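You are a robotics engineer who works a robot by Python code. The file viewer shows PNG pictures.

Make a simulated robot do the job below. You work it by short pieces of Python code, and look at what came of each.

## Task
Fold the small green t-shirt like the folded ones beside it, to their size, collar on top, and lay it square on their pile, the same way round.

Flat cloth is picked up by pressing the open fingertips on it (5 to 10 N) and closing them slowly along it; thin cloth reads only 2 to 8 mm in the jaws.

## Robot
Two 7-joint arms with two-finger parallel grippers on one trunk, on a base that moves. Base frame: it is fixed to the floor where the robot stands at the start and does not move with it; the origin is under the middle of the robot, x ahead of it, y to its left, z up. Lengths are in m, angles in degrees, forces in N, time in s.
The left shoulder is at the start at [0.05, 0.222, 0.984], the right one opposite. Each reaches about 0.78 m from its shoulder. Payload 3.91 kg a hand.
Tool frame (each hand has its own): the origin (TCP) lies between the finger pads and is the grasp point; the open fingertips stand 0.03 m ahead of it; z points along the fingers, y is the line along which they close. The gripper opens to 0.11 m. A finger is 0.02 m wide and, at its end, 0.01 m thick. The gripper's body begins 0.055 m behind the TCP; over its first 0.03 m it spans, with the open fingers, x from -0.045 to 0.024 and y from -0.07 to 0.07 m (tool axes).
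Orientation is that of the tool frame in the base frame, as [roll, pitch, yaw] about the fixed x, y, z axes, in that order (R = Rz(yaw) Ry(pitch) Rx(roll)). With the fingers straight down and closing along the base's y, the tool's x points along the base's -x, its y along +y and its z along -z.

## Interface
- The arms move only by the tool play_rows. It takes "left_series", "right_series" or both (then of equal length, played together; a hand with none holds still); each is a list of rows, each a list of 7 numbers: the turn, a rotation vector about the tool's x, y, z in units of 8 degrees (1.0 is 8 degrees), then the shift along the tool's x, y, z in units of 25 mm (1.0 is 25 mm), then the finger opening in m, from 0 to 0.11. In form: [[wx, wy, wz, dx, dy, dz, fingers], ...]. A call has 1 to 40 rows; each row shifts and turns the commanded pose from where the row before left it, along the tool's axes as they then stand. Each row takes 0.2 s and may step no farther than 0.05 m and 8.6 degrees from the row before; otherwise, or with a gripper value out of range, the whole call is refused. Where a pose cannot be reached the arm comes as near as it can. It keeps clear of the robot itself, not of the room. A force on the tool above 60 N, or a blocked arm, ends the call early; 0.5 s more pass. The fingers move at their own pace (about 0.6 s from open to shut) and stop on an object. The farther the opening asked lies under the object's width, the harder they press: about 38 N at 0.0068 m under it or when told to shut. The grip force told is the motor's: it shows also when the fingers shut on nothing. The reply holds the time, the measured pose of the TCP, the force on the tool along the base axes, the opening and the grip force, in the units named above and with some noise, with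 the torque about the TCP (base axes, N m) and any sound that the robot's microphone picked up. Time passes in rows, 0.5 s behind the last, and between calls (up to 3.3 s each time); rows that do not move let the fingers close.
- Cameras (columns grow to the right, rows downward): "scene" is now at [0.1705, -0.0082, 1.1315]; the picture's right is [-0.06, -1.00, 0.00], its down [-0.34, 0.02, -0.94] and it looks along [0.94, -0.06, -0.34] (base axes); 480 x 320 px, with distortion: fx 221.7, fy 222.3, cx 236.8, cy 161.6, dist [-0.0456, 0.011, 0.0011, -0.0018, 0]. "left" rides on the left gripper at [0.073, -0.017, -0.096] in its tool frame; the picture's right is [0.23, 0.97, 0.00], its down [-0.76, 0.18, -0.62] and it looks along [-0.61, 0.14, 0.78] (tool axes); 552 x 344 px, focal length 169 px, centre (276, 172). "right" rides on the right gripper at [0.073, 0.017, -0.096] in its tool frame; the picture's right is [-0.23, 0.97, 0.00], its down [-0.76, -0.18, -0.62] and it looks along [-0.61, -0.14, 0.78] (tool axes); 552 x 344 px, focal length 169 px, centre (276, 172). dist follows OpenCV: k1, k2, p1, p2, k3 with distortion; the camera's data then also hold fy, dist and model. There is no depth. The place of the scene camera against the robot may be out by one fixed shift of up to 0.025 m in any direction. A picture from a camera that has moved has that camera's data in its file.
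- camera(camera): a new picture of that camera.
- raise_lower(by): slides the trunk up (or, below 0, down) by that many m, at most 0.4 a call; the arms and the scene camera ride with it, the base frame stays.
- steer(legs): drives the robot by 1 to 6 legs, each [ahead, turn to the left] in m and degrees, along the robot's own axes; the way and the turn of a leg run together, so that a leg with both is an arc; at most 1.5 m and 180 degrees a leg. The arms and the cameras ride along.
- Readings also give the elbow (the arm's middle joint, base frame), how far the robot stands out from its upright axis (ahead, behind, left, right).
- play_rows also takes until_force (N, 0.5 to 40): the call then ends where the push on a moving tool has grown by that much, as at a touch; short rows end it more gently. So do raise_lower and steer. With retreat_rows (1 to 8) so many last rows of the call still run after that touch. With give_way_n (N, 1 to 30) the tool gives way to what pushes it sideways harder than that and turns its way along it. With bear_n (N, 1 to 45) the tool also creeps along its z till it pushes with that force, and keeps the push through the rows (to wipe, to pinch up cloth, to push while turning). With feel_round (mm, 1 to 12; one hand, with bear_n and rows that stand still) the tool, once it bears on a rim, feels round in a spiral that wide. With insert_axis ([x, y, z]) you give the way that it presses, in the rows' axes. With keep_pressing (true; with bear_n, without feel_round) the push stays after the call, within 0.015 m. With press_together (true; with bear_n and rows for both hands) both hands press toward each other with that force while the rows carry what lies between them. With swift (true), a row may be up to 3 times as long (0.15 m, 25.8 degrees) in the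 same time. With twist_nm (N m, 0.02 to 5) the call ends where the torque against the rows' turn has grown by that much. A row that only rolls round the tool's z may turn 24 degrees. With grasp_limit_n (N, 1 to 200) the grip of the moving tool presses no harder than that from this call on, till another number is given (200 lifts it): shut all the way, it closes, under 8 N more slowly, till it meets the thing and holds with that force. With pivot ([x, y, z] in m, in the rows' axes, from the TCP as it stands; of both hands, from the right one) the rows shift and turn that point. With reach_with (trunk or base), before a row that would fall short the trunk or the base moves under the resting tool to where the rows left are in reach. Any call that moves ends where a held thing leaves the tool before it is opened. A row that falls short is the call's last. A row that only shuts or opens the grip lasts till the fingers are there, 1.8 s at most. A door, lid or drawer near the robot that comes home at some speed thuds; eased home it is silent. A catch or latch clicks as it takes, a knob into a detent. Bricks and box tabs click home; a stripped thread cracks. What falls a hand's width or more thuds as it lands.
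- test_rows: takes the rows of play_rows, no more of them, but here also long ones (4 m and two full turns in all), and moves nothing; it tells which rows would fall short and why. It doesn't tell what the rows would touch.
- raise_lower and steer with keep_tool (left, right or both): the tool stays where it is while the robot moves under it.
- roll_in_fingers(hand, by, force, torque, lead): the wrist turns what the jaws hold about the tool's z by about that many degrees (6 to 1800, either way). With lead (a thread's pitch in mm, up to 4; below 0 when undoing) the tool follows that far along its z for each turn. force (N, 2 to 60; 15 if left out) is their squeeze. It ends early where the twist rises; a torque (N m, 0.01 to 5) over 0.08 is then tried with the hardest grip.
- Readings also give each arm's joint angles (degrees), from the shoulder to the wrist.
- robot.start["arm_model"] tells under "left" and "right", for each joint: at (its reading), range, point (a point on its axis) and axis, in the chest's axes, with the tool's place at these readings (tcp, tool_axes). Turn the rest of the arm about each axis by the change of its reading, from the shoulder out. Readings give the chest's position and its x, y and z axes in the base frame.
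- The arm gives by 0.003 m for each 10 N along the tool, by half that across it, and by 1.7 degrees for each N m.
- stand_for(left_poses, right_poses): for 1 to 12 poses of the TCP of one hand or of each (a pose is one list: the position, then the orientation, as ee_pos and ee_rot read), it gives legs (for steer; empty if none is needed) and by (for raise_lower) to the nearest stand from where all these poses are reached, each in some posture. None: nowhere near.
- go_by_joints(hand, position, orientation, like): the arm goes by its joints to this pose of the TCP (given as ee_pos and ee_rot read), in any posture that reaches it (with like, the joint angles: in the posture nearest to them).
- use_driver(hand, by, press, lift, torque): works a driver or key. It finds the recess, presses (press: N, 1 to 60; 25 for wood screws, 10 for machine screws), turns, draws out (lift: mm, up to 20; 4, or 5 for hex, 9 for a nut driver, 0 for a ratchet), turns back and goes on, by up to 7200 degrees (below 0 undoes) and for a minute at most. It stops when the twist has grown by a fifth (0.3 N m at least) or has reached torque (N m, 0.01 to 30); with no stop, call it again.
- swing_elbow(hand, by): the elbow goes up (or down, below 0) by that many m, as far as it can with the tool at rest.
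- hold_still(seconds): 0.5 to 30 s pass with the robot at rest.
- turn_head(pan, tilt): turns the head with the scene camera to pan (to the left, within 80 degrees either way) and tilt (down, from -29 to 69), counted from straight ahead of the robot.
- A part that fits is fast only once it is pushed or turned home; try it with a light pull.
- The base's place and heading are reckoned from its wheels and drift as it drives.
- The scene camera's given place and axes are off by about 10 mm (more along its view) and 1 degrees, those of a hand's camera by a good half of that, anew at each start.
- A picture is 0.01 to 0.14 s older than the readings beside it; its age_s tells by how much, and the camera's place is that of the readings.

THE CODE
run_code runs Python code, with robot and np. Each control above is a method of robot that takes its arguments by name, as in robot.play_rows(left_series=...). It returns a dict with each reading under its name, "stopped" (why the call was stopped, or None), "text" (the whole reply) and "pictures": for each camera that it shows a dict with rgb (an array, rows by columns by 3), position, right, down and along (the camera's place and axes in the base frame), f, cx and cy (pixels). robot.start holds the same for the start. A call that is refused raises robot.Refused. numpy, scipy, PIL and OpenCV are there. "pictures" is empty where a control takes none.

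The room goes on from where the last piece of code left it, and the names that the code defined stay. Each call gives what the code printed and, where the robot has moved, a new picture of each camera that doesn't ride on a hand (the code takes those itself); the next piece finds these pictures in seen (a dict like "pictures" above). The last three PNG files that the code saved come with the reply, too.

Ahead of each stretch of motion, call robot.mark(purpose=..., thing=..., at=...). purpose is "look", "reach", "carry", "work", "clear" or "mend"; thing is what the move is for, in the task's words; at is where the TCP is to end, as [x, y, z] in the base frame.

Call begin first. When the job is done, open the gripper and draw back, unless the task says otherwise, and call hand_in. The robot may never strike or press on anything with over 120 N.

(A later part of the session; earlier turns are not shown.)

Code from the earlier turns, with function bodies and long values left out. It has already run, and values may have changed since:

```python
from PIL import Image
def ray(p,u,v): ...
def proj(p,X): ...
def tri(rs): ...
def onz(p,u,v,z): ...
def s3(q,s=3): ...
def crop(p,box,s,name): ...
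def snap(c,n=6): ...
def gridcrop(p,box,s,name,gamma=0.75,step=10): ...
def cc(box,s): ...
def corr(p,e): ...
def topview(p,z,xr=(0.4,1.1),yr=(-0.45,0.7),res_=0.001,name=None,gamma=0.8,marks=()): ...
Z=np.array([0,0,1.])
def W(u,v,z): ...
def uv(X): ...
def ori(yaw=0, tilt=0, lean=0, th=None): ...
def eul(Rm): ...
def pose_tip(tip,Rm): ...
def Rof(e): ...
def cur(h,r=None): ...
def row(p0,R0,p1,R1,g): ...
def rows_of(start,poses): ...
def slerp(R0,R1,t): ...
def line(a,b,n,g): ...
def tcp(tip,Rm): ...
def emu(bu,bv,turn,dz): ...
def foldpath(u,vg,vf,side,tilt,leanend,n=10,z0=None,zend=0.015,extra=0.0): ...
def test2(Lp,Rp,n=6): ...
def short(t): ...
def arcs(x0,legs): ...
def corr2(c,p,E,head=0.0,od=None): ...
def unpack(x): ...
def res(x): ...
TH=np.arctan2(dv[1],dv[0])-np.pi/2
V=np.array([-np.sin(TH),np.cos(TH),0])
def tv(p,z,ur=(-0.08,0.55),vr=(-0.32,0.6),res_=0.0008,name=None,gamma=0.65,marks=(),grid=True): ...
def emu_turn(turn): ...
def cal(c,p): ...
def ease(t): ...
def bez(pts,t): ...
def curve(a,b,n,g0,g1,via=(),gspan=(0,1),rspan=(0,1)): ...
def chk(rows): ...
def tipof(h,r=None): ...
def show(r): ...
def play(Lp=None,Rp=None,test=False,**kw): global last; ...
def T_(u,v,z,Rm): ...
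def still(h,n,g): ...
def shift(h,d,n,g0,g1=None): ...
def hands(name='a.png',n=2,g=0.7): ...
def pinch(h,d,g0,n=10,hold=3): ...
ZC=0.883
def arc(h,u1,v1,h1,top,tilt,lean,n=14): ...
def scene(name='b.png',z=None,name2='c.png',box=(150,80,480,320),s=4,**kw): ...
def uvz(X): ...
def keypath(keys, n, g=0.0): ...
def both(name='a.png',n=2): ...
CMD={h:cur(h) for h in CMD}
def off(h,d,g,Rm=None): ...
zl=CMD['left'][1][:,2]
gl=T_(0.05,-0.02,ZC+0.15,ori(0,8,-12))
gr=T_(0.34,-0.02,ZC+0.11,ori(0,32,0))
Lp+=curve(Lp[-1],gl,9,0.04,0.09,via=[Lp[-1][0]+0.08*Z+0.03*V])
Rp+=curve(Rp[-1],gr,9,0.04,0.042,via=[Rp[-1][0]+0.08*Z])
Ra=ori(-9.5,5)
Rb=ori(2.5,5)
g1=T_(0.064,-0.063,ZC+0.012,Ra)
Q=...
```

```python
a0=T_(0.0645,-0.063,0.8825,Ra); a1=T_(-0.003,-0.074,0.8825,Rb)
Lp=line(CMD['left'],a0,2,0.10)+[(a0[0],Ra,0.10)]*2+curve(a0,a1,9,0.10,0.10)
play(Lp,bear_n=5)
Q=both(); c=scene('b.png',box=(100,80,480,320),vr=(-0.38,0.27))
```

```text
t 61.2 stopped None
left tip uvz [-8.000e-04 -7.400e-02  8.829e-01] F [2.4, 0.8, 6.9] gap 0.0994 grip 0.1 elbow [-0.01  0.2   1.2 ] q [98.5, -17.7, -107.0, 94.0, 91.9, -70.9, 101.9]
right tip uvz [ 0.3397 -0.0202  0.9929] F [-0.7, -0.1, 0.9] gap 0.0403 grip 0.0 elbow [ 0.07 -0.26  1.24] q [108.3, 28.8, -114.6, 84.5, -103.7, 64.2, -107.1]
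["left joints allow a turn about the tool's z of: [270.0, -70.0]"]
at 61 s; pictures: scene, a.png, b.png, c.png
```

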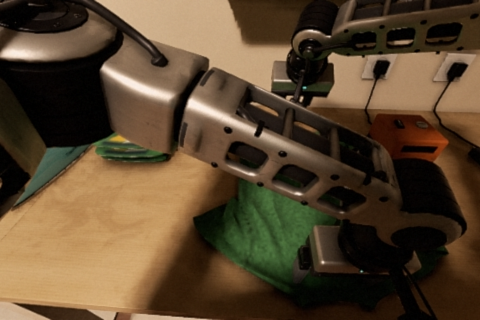

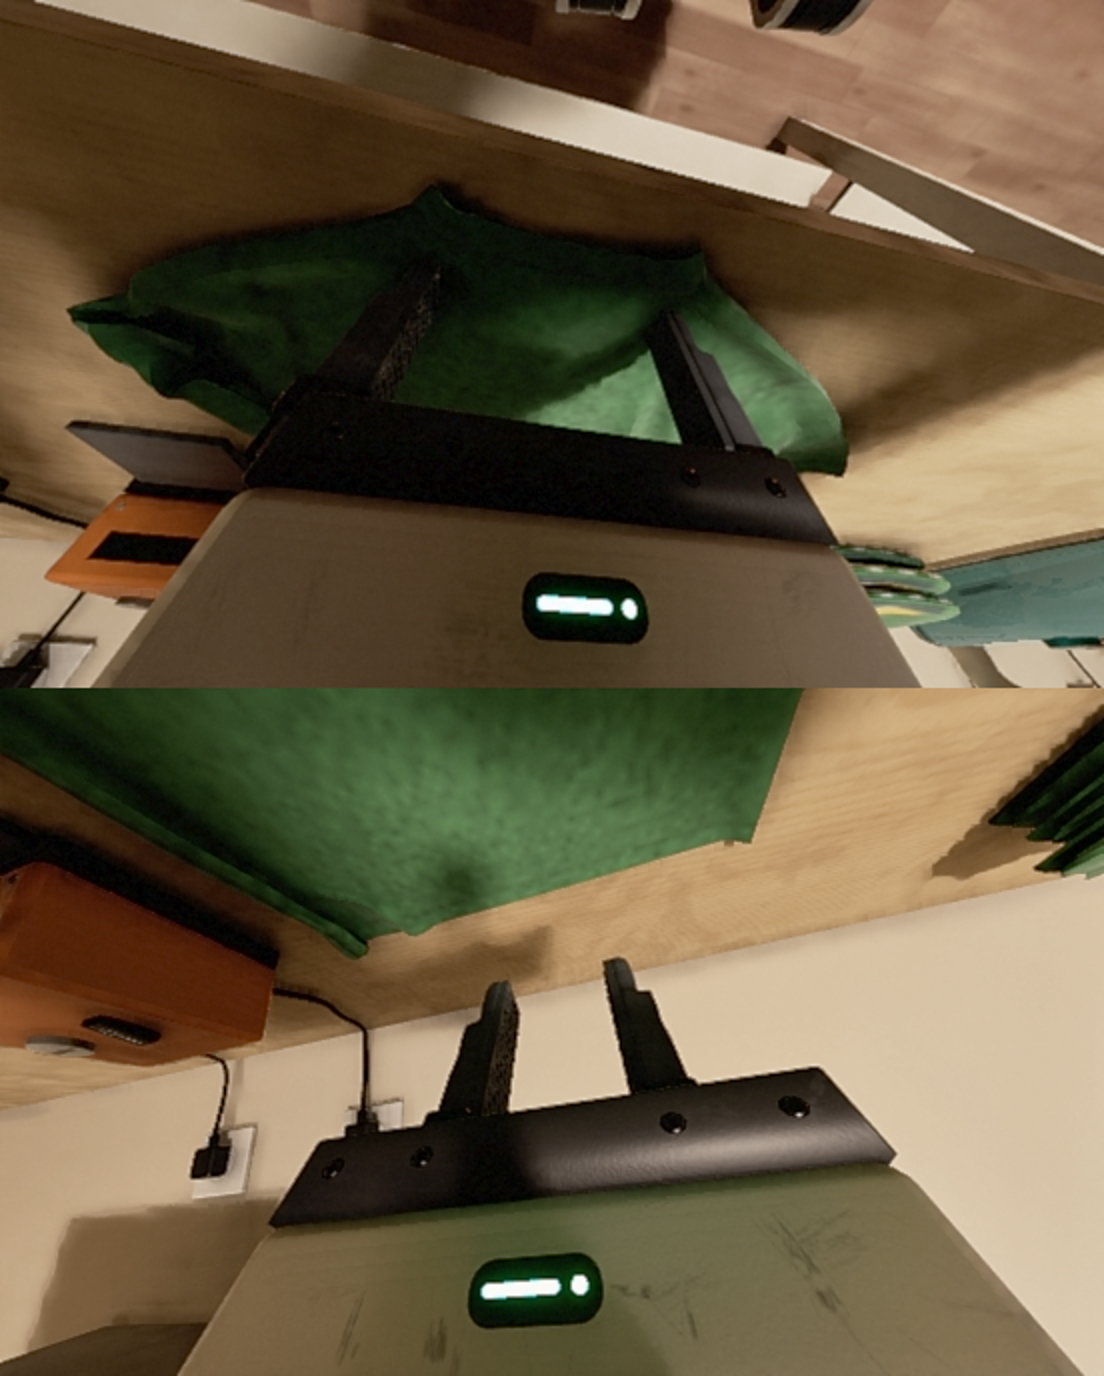

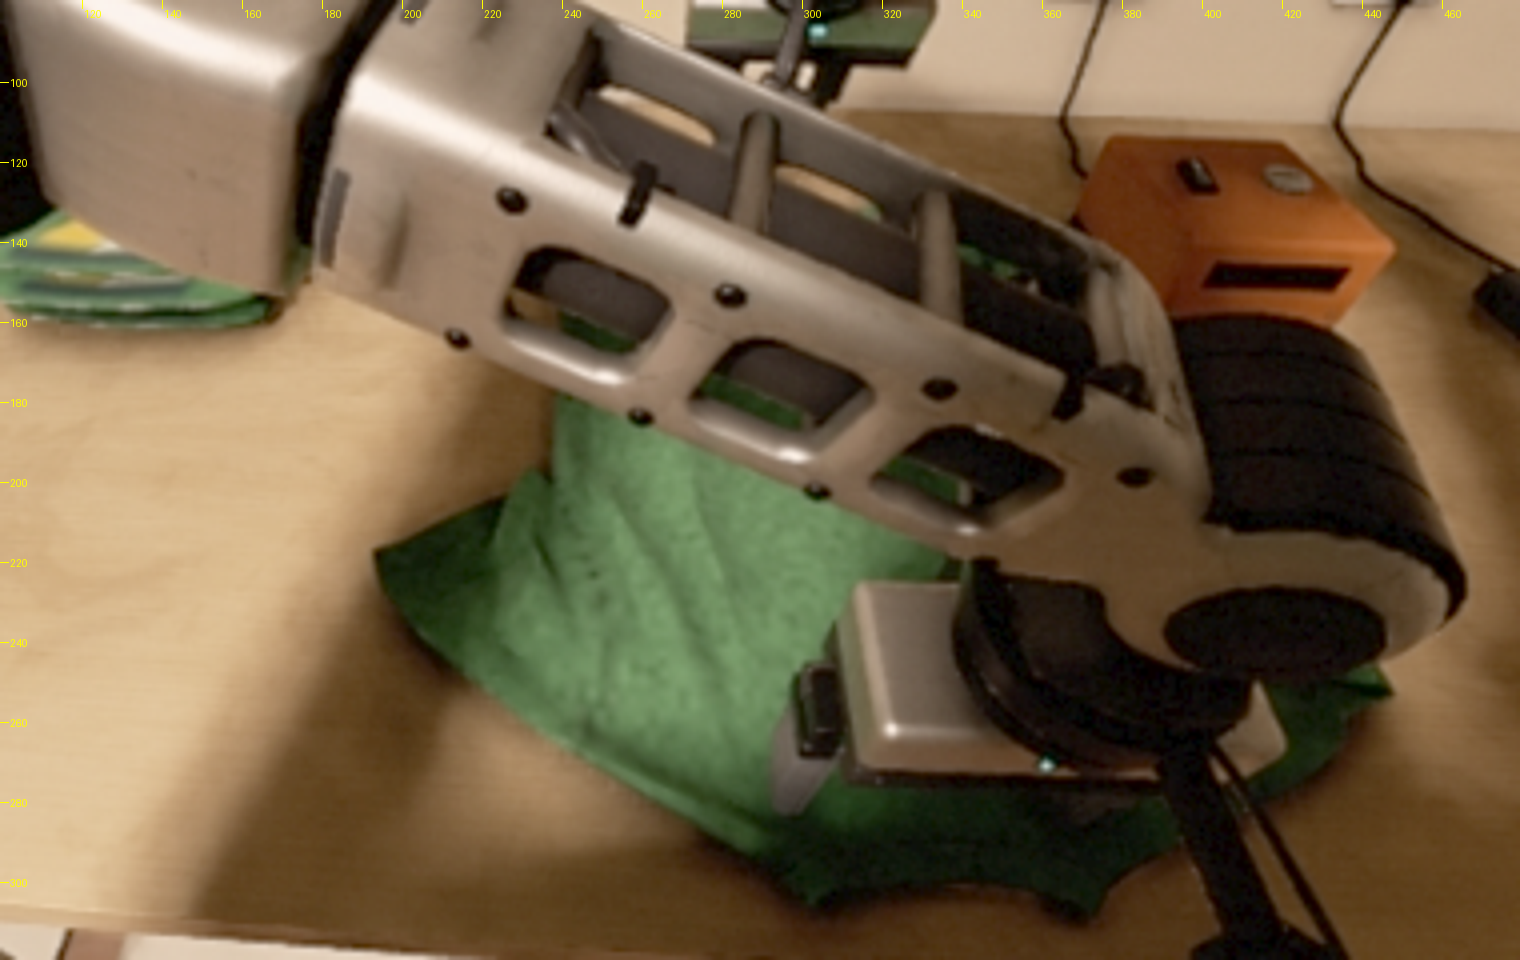

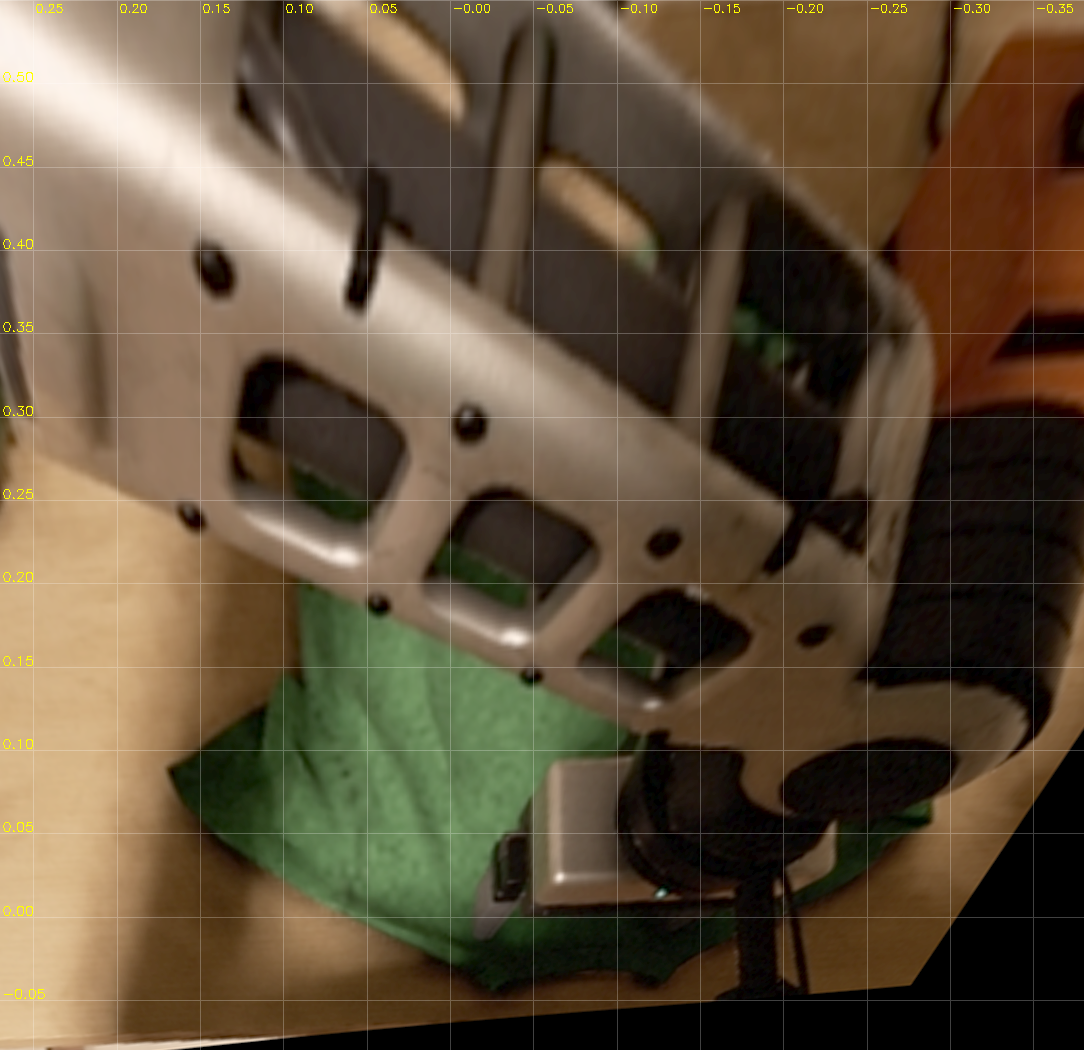

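```python
cr=cal('right',Q['right']); print('hem corner',uvz(onz(cr,752/2,(842-688)/2,ZC+0.004)),'edge',uvz(onz(cr,802/2,1,ZC)))
gl=T_(0.065,0.135,ZC+0.09,ori(0,15)); gr=T_(0.35,0.06,ZC+0.07,ori(0,32))
Lp=[off('left',0.012*Z,0.10)]; Lp+=curve(Lp[-1],gl,8,0.10,0.042,via=[Lp[-1][0]+0.09*Z+0.03*V],gspan=(0.1,0.9))
Rp=curve(CMD['right'],gr,9,0.042,0.042)
robot.mark(purpose='reach',thing='left sleeve and hem corner of the small green t-shirt',at=[float(a) for a in gl[0]])
if play(Lp,Rp):
    Q={k:snap(k,6) for k in('left','right')}
    tv(cal('left',Q['left']),ZC+0.002,ur=(-0.08,0.45),vr=(-0.38,0.27),res_=0.0005,name='a.png',gamma=0.5)
    tv(cal('right',Q['right']),ZC+0.002,ur=(0.2,0.5),vr=(-0.38,0.27),res_=0.0005,name='b.png',gamma=0.5)
    c=cal('scene',snap('scene',6)); tv(c,ZC+0.002,ur=(-0.08,0.45),vr=(-0.38,0.27),res_=0.0005,name='c.png',gamma=0.5)
```

```text
hem corner [0.398 0.111 0.887] edge [0.319 0.108 0.883]
t 63.5 stopped None
left tip uvz [0.0635 0.1354 0.9695] F [0.0, 0.0, -0.4] gap 0.0432 grip 0.0 elbow [-0.06  0.41  1.25] q [110.3, 24.9, -106.0, 120.5, 87.6, -72.5, 83.4]
right tip uvz [0.3497 0.0599 0.9525] F [-1.5, -1.2, 0.9] gap 0.0403 grip 0.1 elbow [ 0.09 -0.18  1.21] q [100.8, 13.6, -113.7, 69.4, -104.5, 62.8, -104.9]
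["left joints allow a turn about the tool's z of: [250.0, -90.0]", "right joints allow a turn about the tool's z of: [300.0, -60.0]"]
at 64 s; pictures: scene, a.png, b.png, c.png
```

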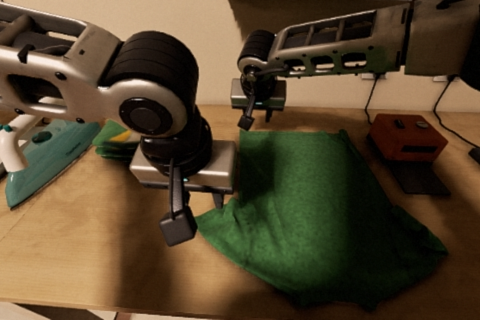

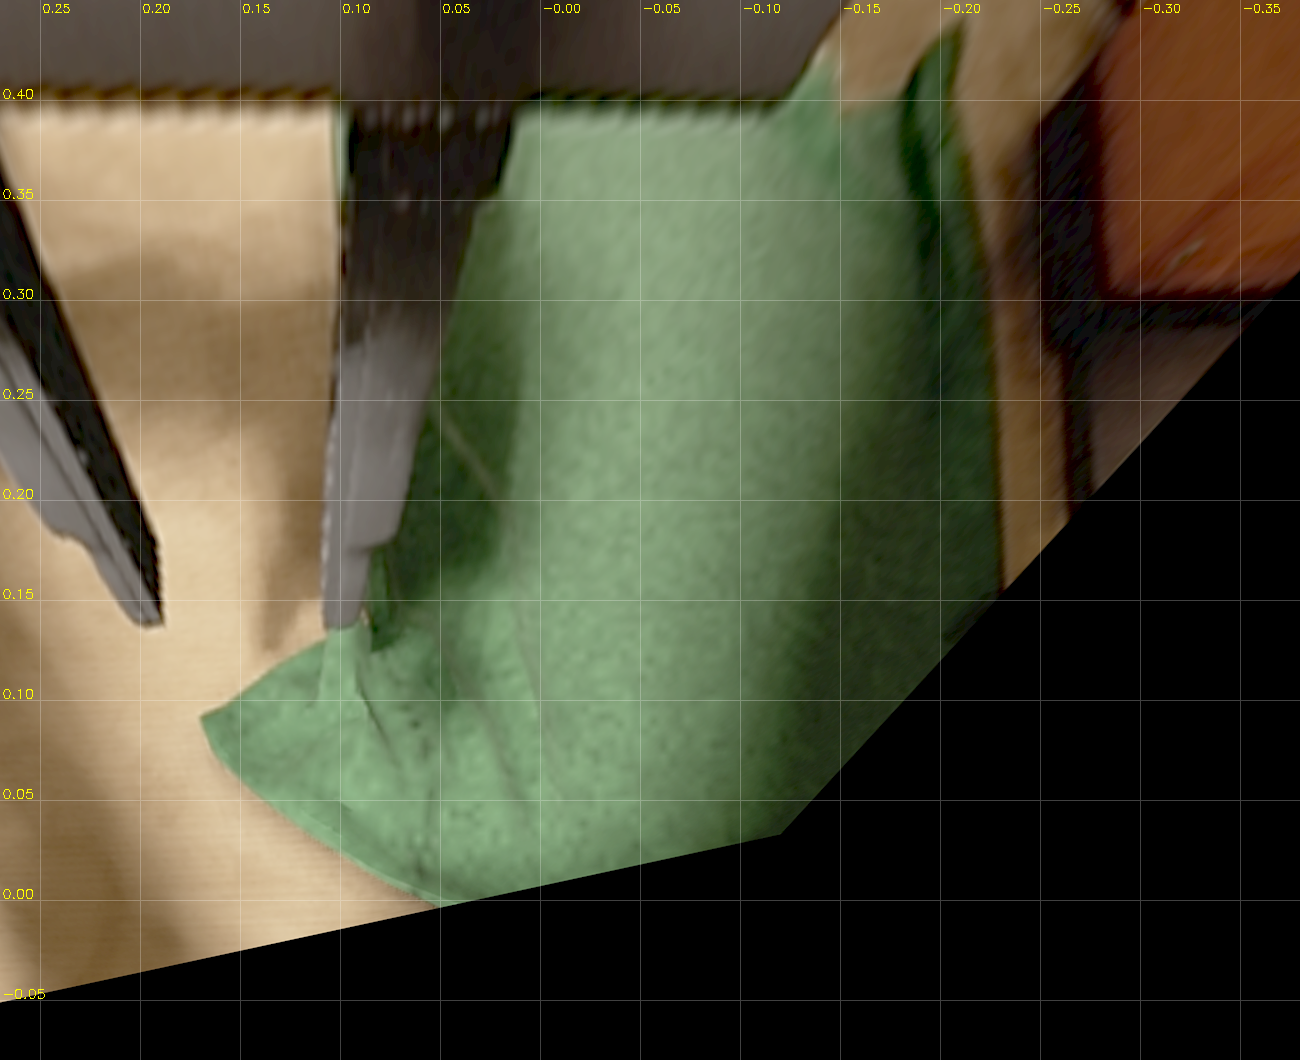

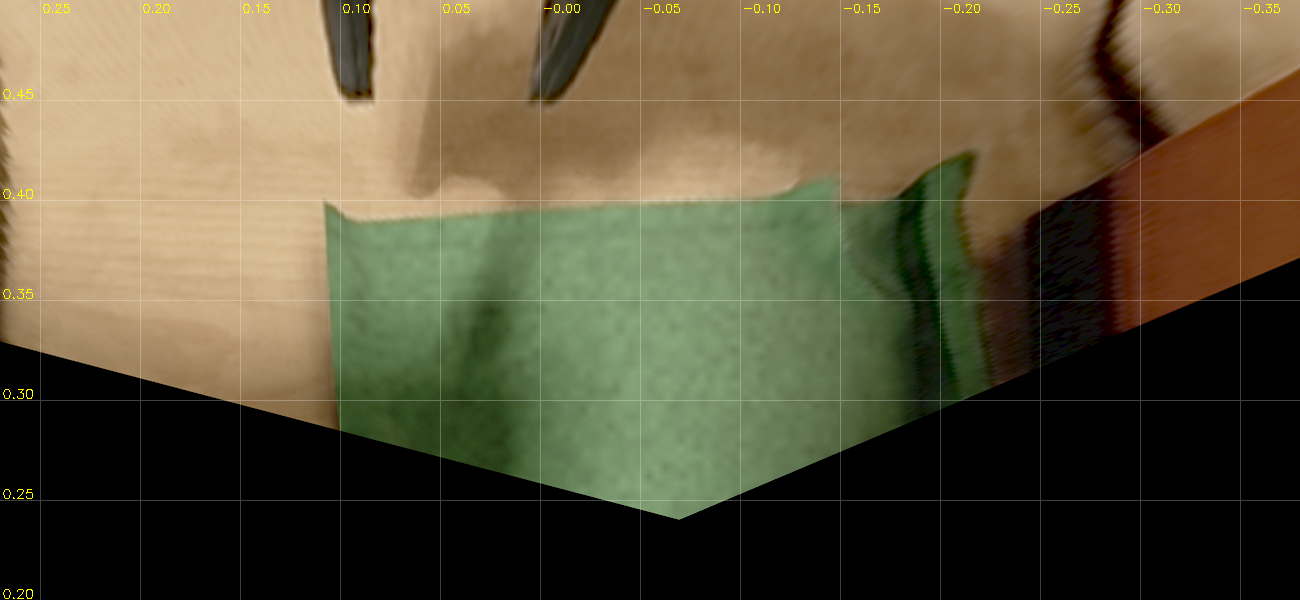

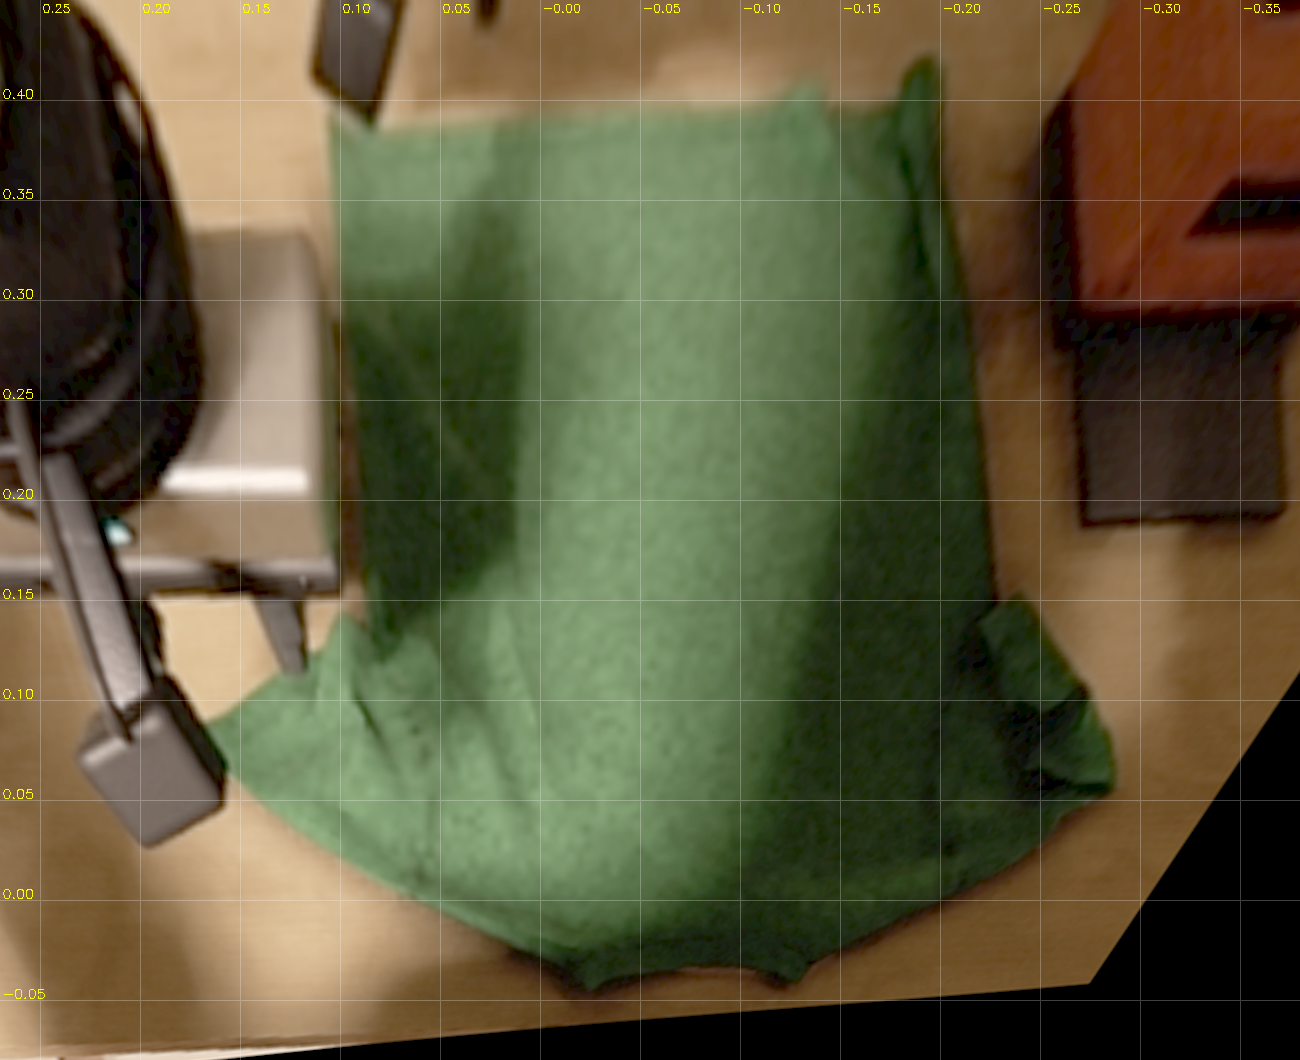

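```python
CMD={h:cur(h) for h in CMD}
RN,RF=ori(2,15),ori(2,32)
gl=T_(0.080,0.139,0.8843+0.005,RN); gr=T_(0.361,0.083,0.8873+0.005,RF)
robot.mark(purpose='reach',thing='left sleeve and hem corner of the small green t-shirt',at=[float(a) for a in gl[0]])
if play(curve(CMD['left'],gl,6,0.042,0.036,via=[gl[0]+0.03*Z],gspan=(0,0.3)),curve(CMD['right'],gr,6,0.040,0.032,via=[gr[0]+0.03*Z],gspan=(0,0.3))):
    Q=hands()
    Image.fromarray(np.hstack([tv(cal('left',Q['left']),ZC+0.001,ur=(0.0,0.2),vr=(0.02,0.22),res_=0.0004)[:500,:500],tv(cal('right',Q['right']),ZC+0.001,ur=(0.25,0.45),vr=(-0.03,0.17),res_=0.0004)[:500,:500]])).save('b.png')
```

```text
t 65.2 stopped None
left tip uvz [0.0802 0.138  0.8896] F [-1.7, -0.3, 0.5] gap 0.0364 grip 0.0 elbow [-0.04  0.4   1.21] q [100.9, 22.3, -113.7, 116.3, 74.4, -66.2, 88.5]
right tip uvz [0.3609 0.0835 0.8927] F [-1.2, -0.8, -0.8] gap 0.0324 grip 0.1 elbow [ 0.09 -0.14  1.17] q [92.7, 7.0, -115.1, 58.1, -106.6, 57.5, -107.5]
["left joints allow a turn about the tool's z of: [260.0, -90.0]", "right joints allow a turn about the tool's z of: [290.0, -60.0]"]
at 65 s; pictures: scene, a.png, b.png
```

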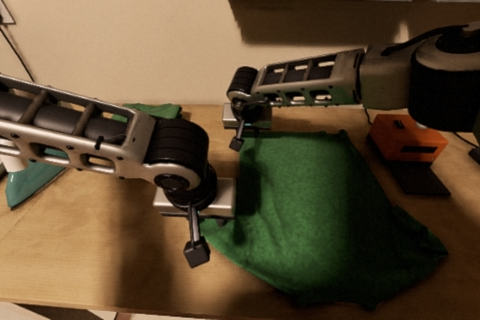

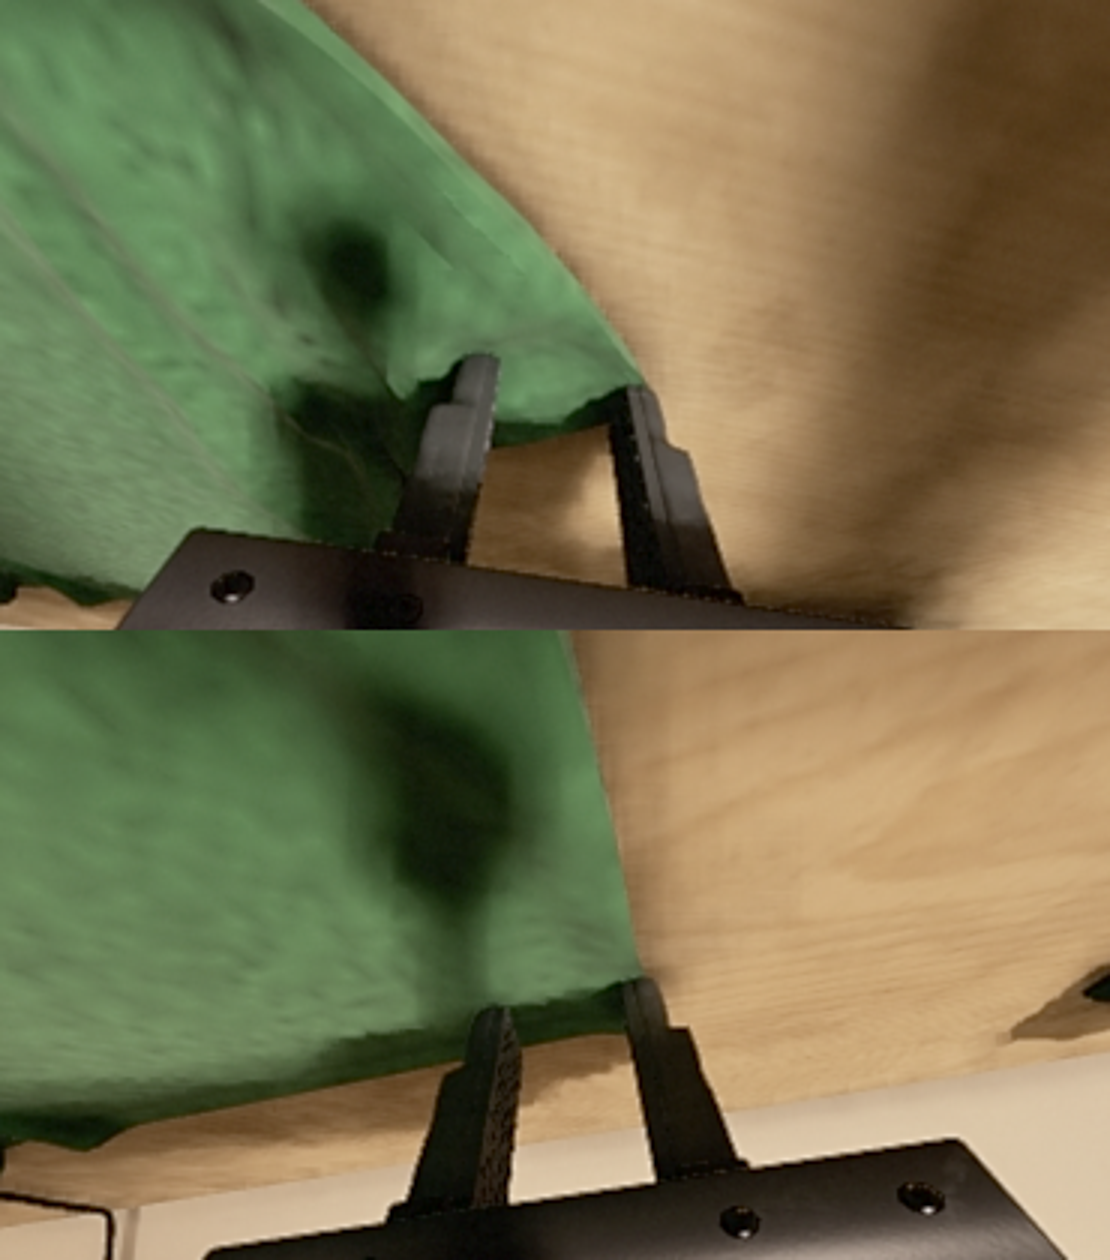

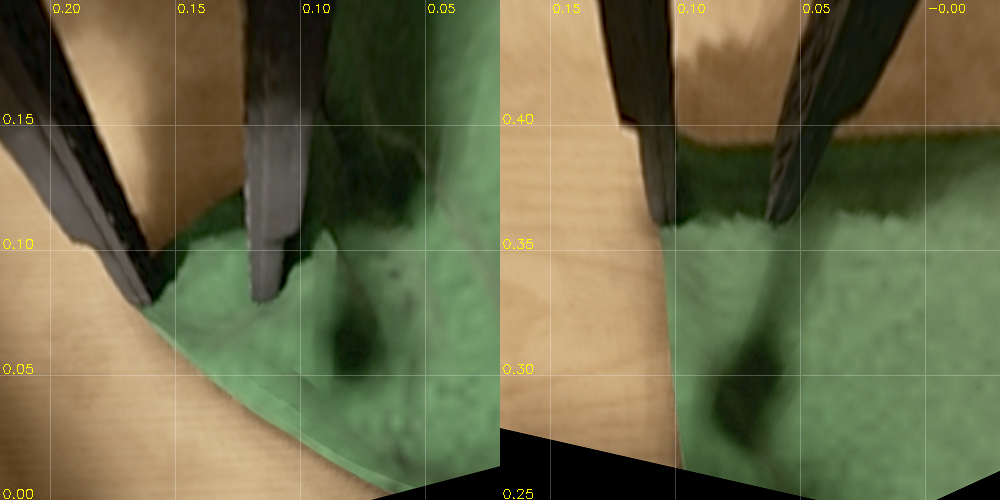

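```python
def pinch2(h,pre,d,g0,n=8,wait=3,hold=3):
    p,Rm=CMD[h]; p1=p+np.array(pre)
    ps=[(p+np.array(pre)*t,Rm,g0) for t in (0.6,1)]+[(p1,Rm,g0)]*wait
    for i in range(1,n+2):
        ps.append((p1+np.array(d)*min(i/n,1),Rm,g0*(1-(i-1)/n)))
    return ps+[ps[-1]]*hold
robot.mark(purpose='work',thing='pinch the left side of the small green t-shirt',at=[float(a) for a in CMD['left'][0]-0.02*V-0.005*Z])
play(pinch2('left',-0.006*Z-0.002*V,-0.017*V,0.036),pinch2('right',-0.006*Z-0.002*V,-0.015*V,0.032),bear_n=7)
Q=hands()
c=cal('scene',snap('scene',6)); tv(c,ZC+0.002,ur=(-0.08,0.45),vr=(-0.38,0.27),res_=0.0005,name='c.png',gamma=0.5);
```

```text
t 73.8 stopped None
left tip uvz [0.0812 0.1199 0.8844] F [-1.5, 0.9, 7.6] gap 0.0032 grip 10.5 elbow [-0.03  0.38  1.2 ] q [99.4, 18.5, -112.9, 114.2, 73.5, -67.2, 90.5]
right tip uvz [0.3635 0.0684 0.8873] F [0.6, 0.7, 7.7] gap 0.0032 grip 24.5 elbow [ 0.09 -0.16  1.17] q [92.5, 9.5, -115.5, 59.9, -107.4, 56.2, -107.7]
["left joints allow a turn about the tool's z of: [260.0, -110.0]", "right joints allow a turn about the tool's z of: [300.0, -60.0]"]
at 74 s; pictures: scene, a.png, c.png
```

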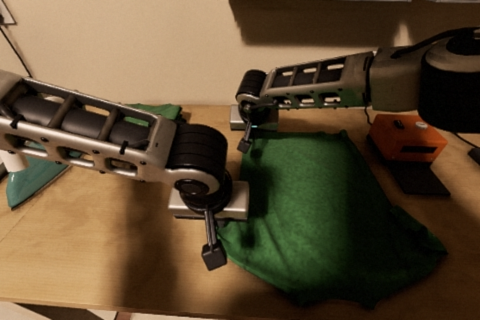

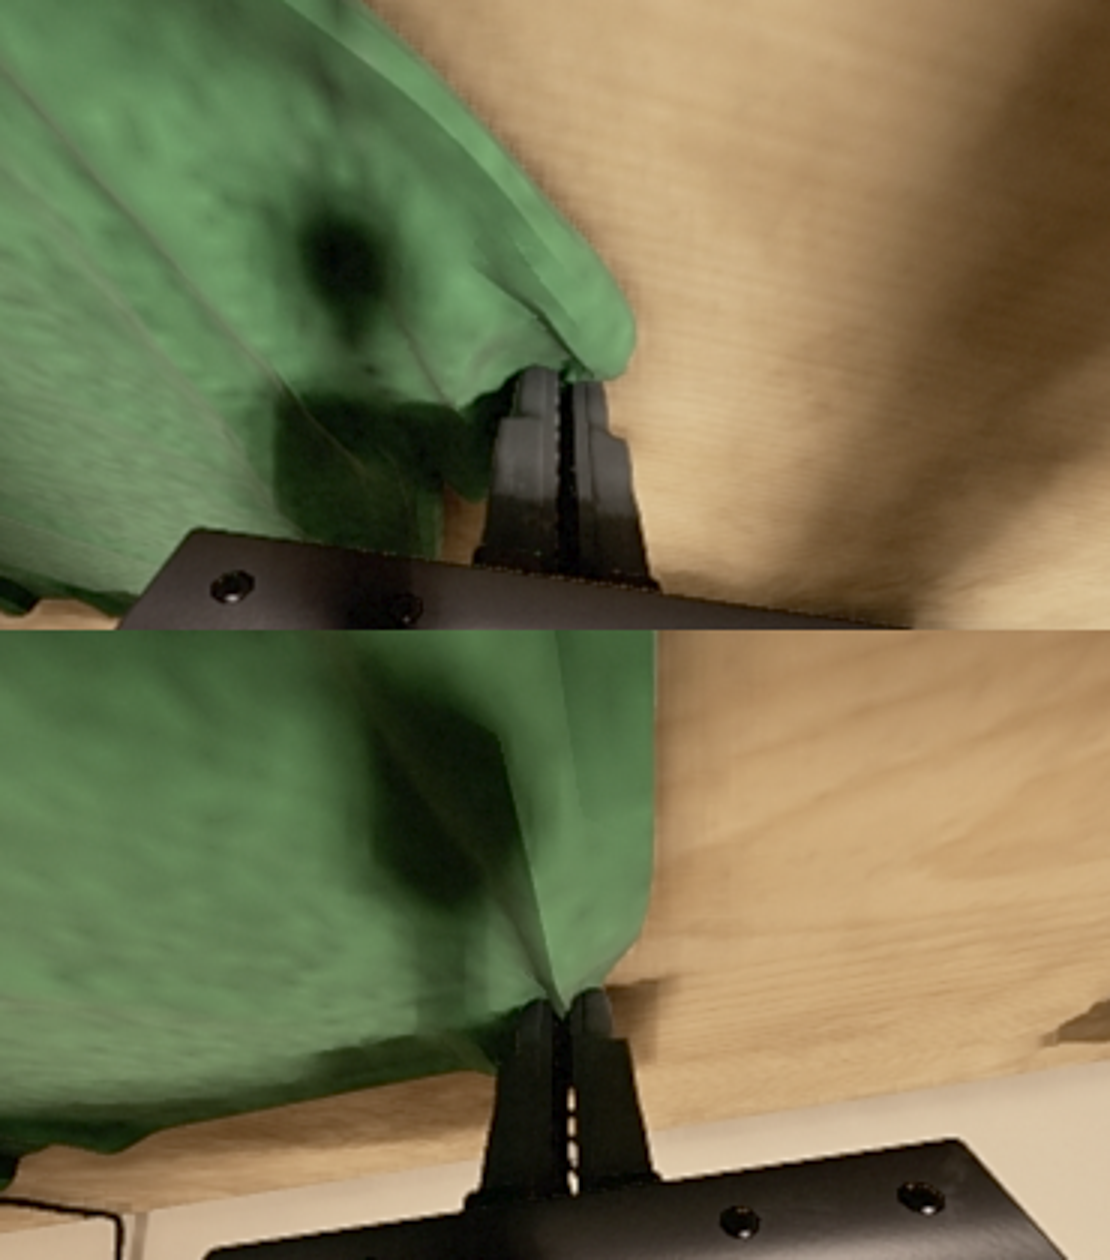

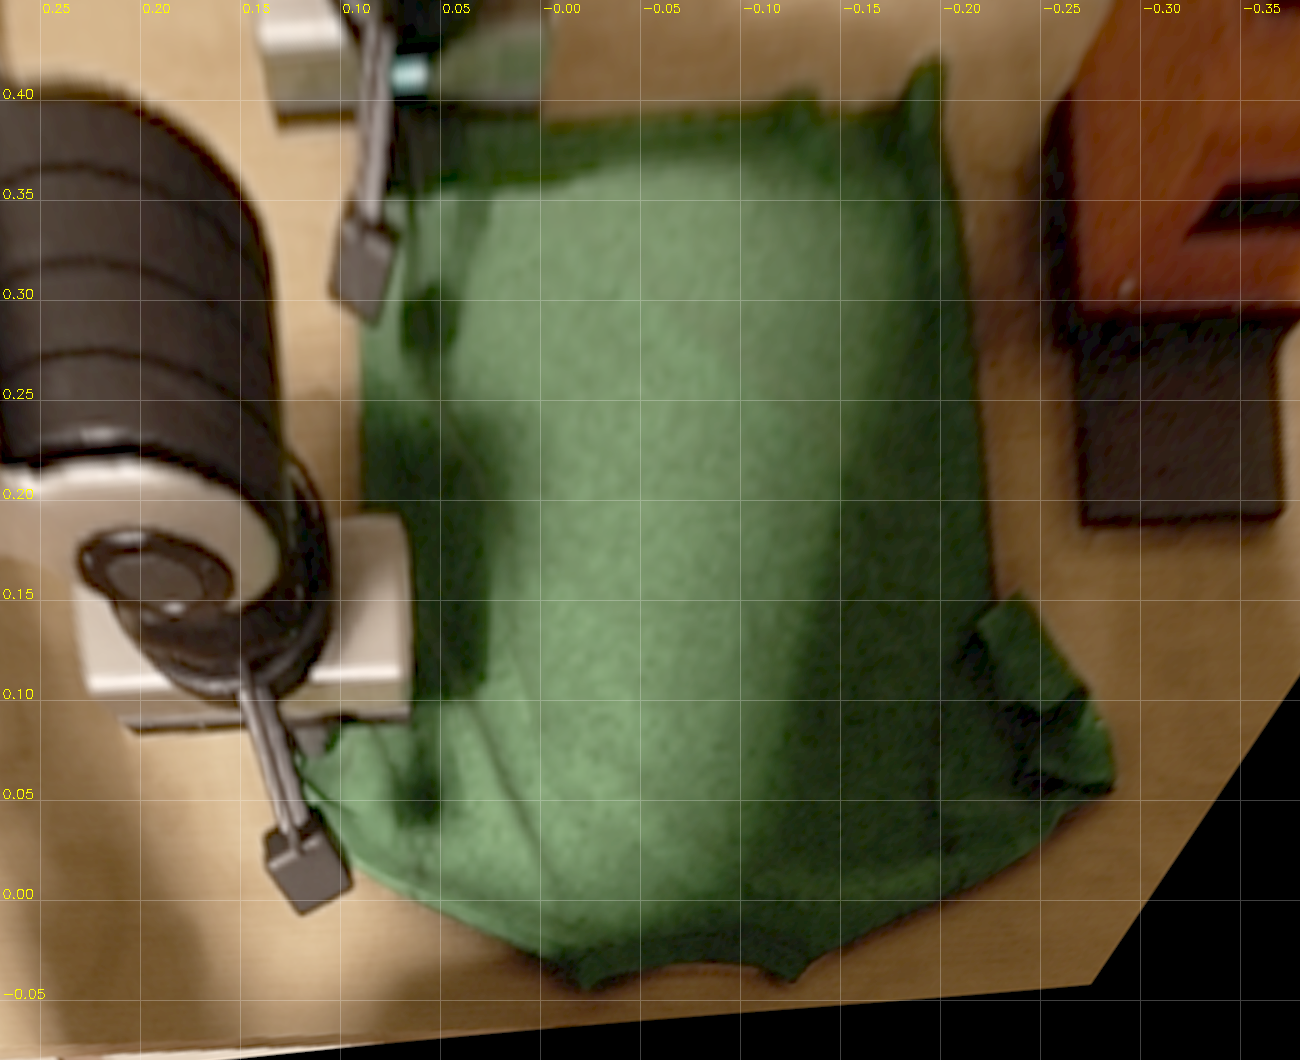

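```python
def arc(h,u1,v1,h1,top,Rend,n=14):
    t0=tipof(h); out=[]
    for t in np.arange(1,n+1)/n:
        s_=ease(t); a_=np.pi*s_
        Rm=slerp(CMD[h][1],Rend,s_)
        f=(1-np.cos(a_))/2; f=0.7*f+0.3*s_
        z=t0[2]+(ZC+h1-t0[2])*f+top*np.sin(a_)
        out.append((tcp(W(t0[0]+(u1-t0[0])*f,t0[1]+(v1-t0[1])*f,z),Rm),Rm,0.0))
    return out
TH2=TH+np.radians(2)
Lp=arc('left',0.088,-0.090,0.020,0.088,ori(0,20,0,th=TH2)); Rp=arc('right',0.366,-0.003,0.024,0.026,ori(0,30,45,th=TH2))
robot.mark(purpose='work',thing='fold the left side of the small green t-shirt in',at=[float(a) for a in Lp[-1][0]])
if play(Lp,Rp):
    Q={k:snap(k,4) for k in('left','right')}
    a_=np.vstack([Q[k]['rgb'] for k in Q]); Image.fromarray((255*(a_/255.)**.6).astype(np.uint8)).resize((1104,1376),Image.BICUBIC).save('a.png')
    tv(cal('left',Q['left']),ZC+0.004,ur=(-0.06,0.42),vr=(-0.25,0.1),res_=0.0005,name='b.png',gamma=0.5)
    c=cal('scene',snap('scene',6)); tv(c,ZC+0.002,ur=(-0.08,0.45),vr=(-0.38,0.27),res_=0.0005,name='c.png',gamma=0.5)
```

```text
t 77.0 stopped None
left tip uvz [ 0.0875 -0.0908  0.8998] F [-1.2, -0.6, -1.5] gap 0.0029 grip 10.1 elbow [-0.01  0.18  1.2 ] q [98.8, -21.2, -107.5, 83.3, 80.5, -72.3, 97.9]
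right tip uvz [ 0.3668 -0.0056  0.9025] F [-1.3, -0.1, 0.4] gap 0.0029 grip 23.8 elbow [ 0.05 -0.33  1.12] q [79.5, 43.3, -97.3, 76.4, -81.8, 23.2, -132.1]
["left joints allow a turn about the tool's z of: [270.0, -90.0]", "right joints allow a turn about the tool's z of: [360.0, -40.0]"]
at 77 s; pictures: scene, a.png, b.png, c.png
```

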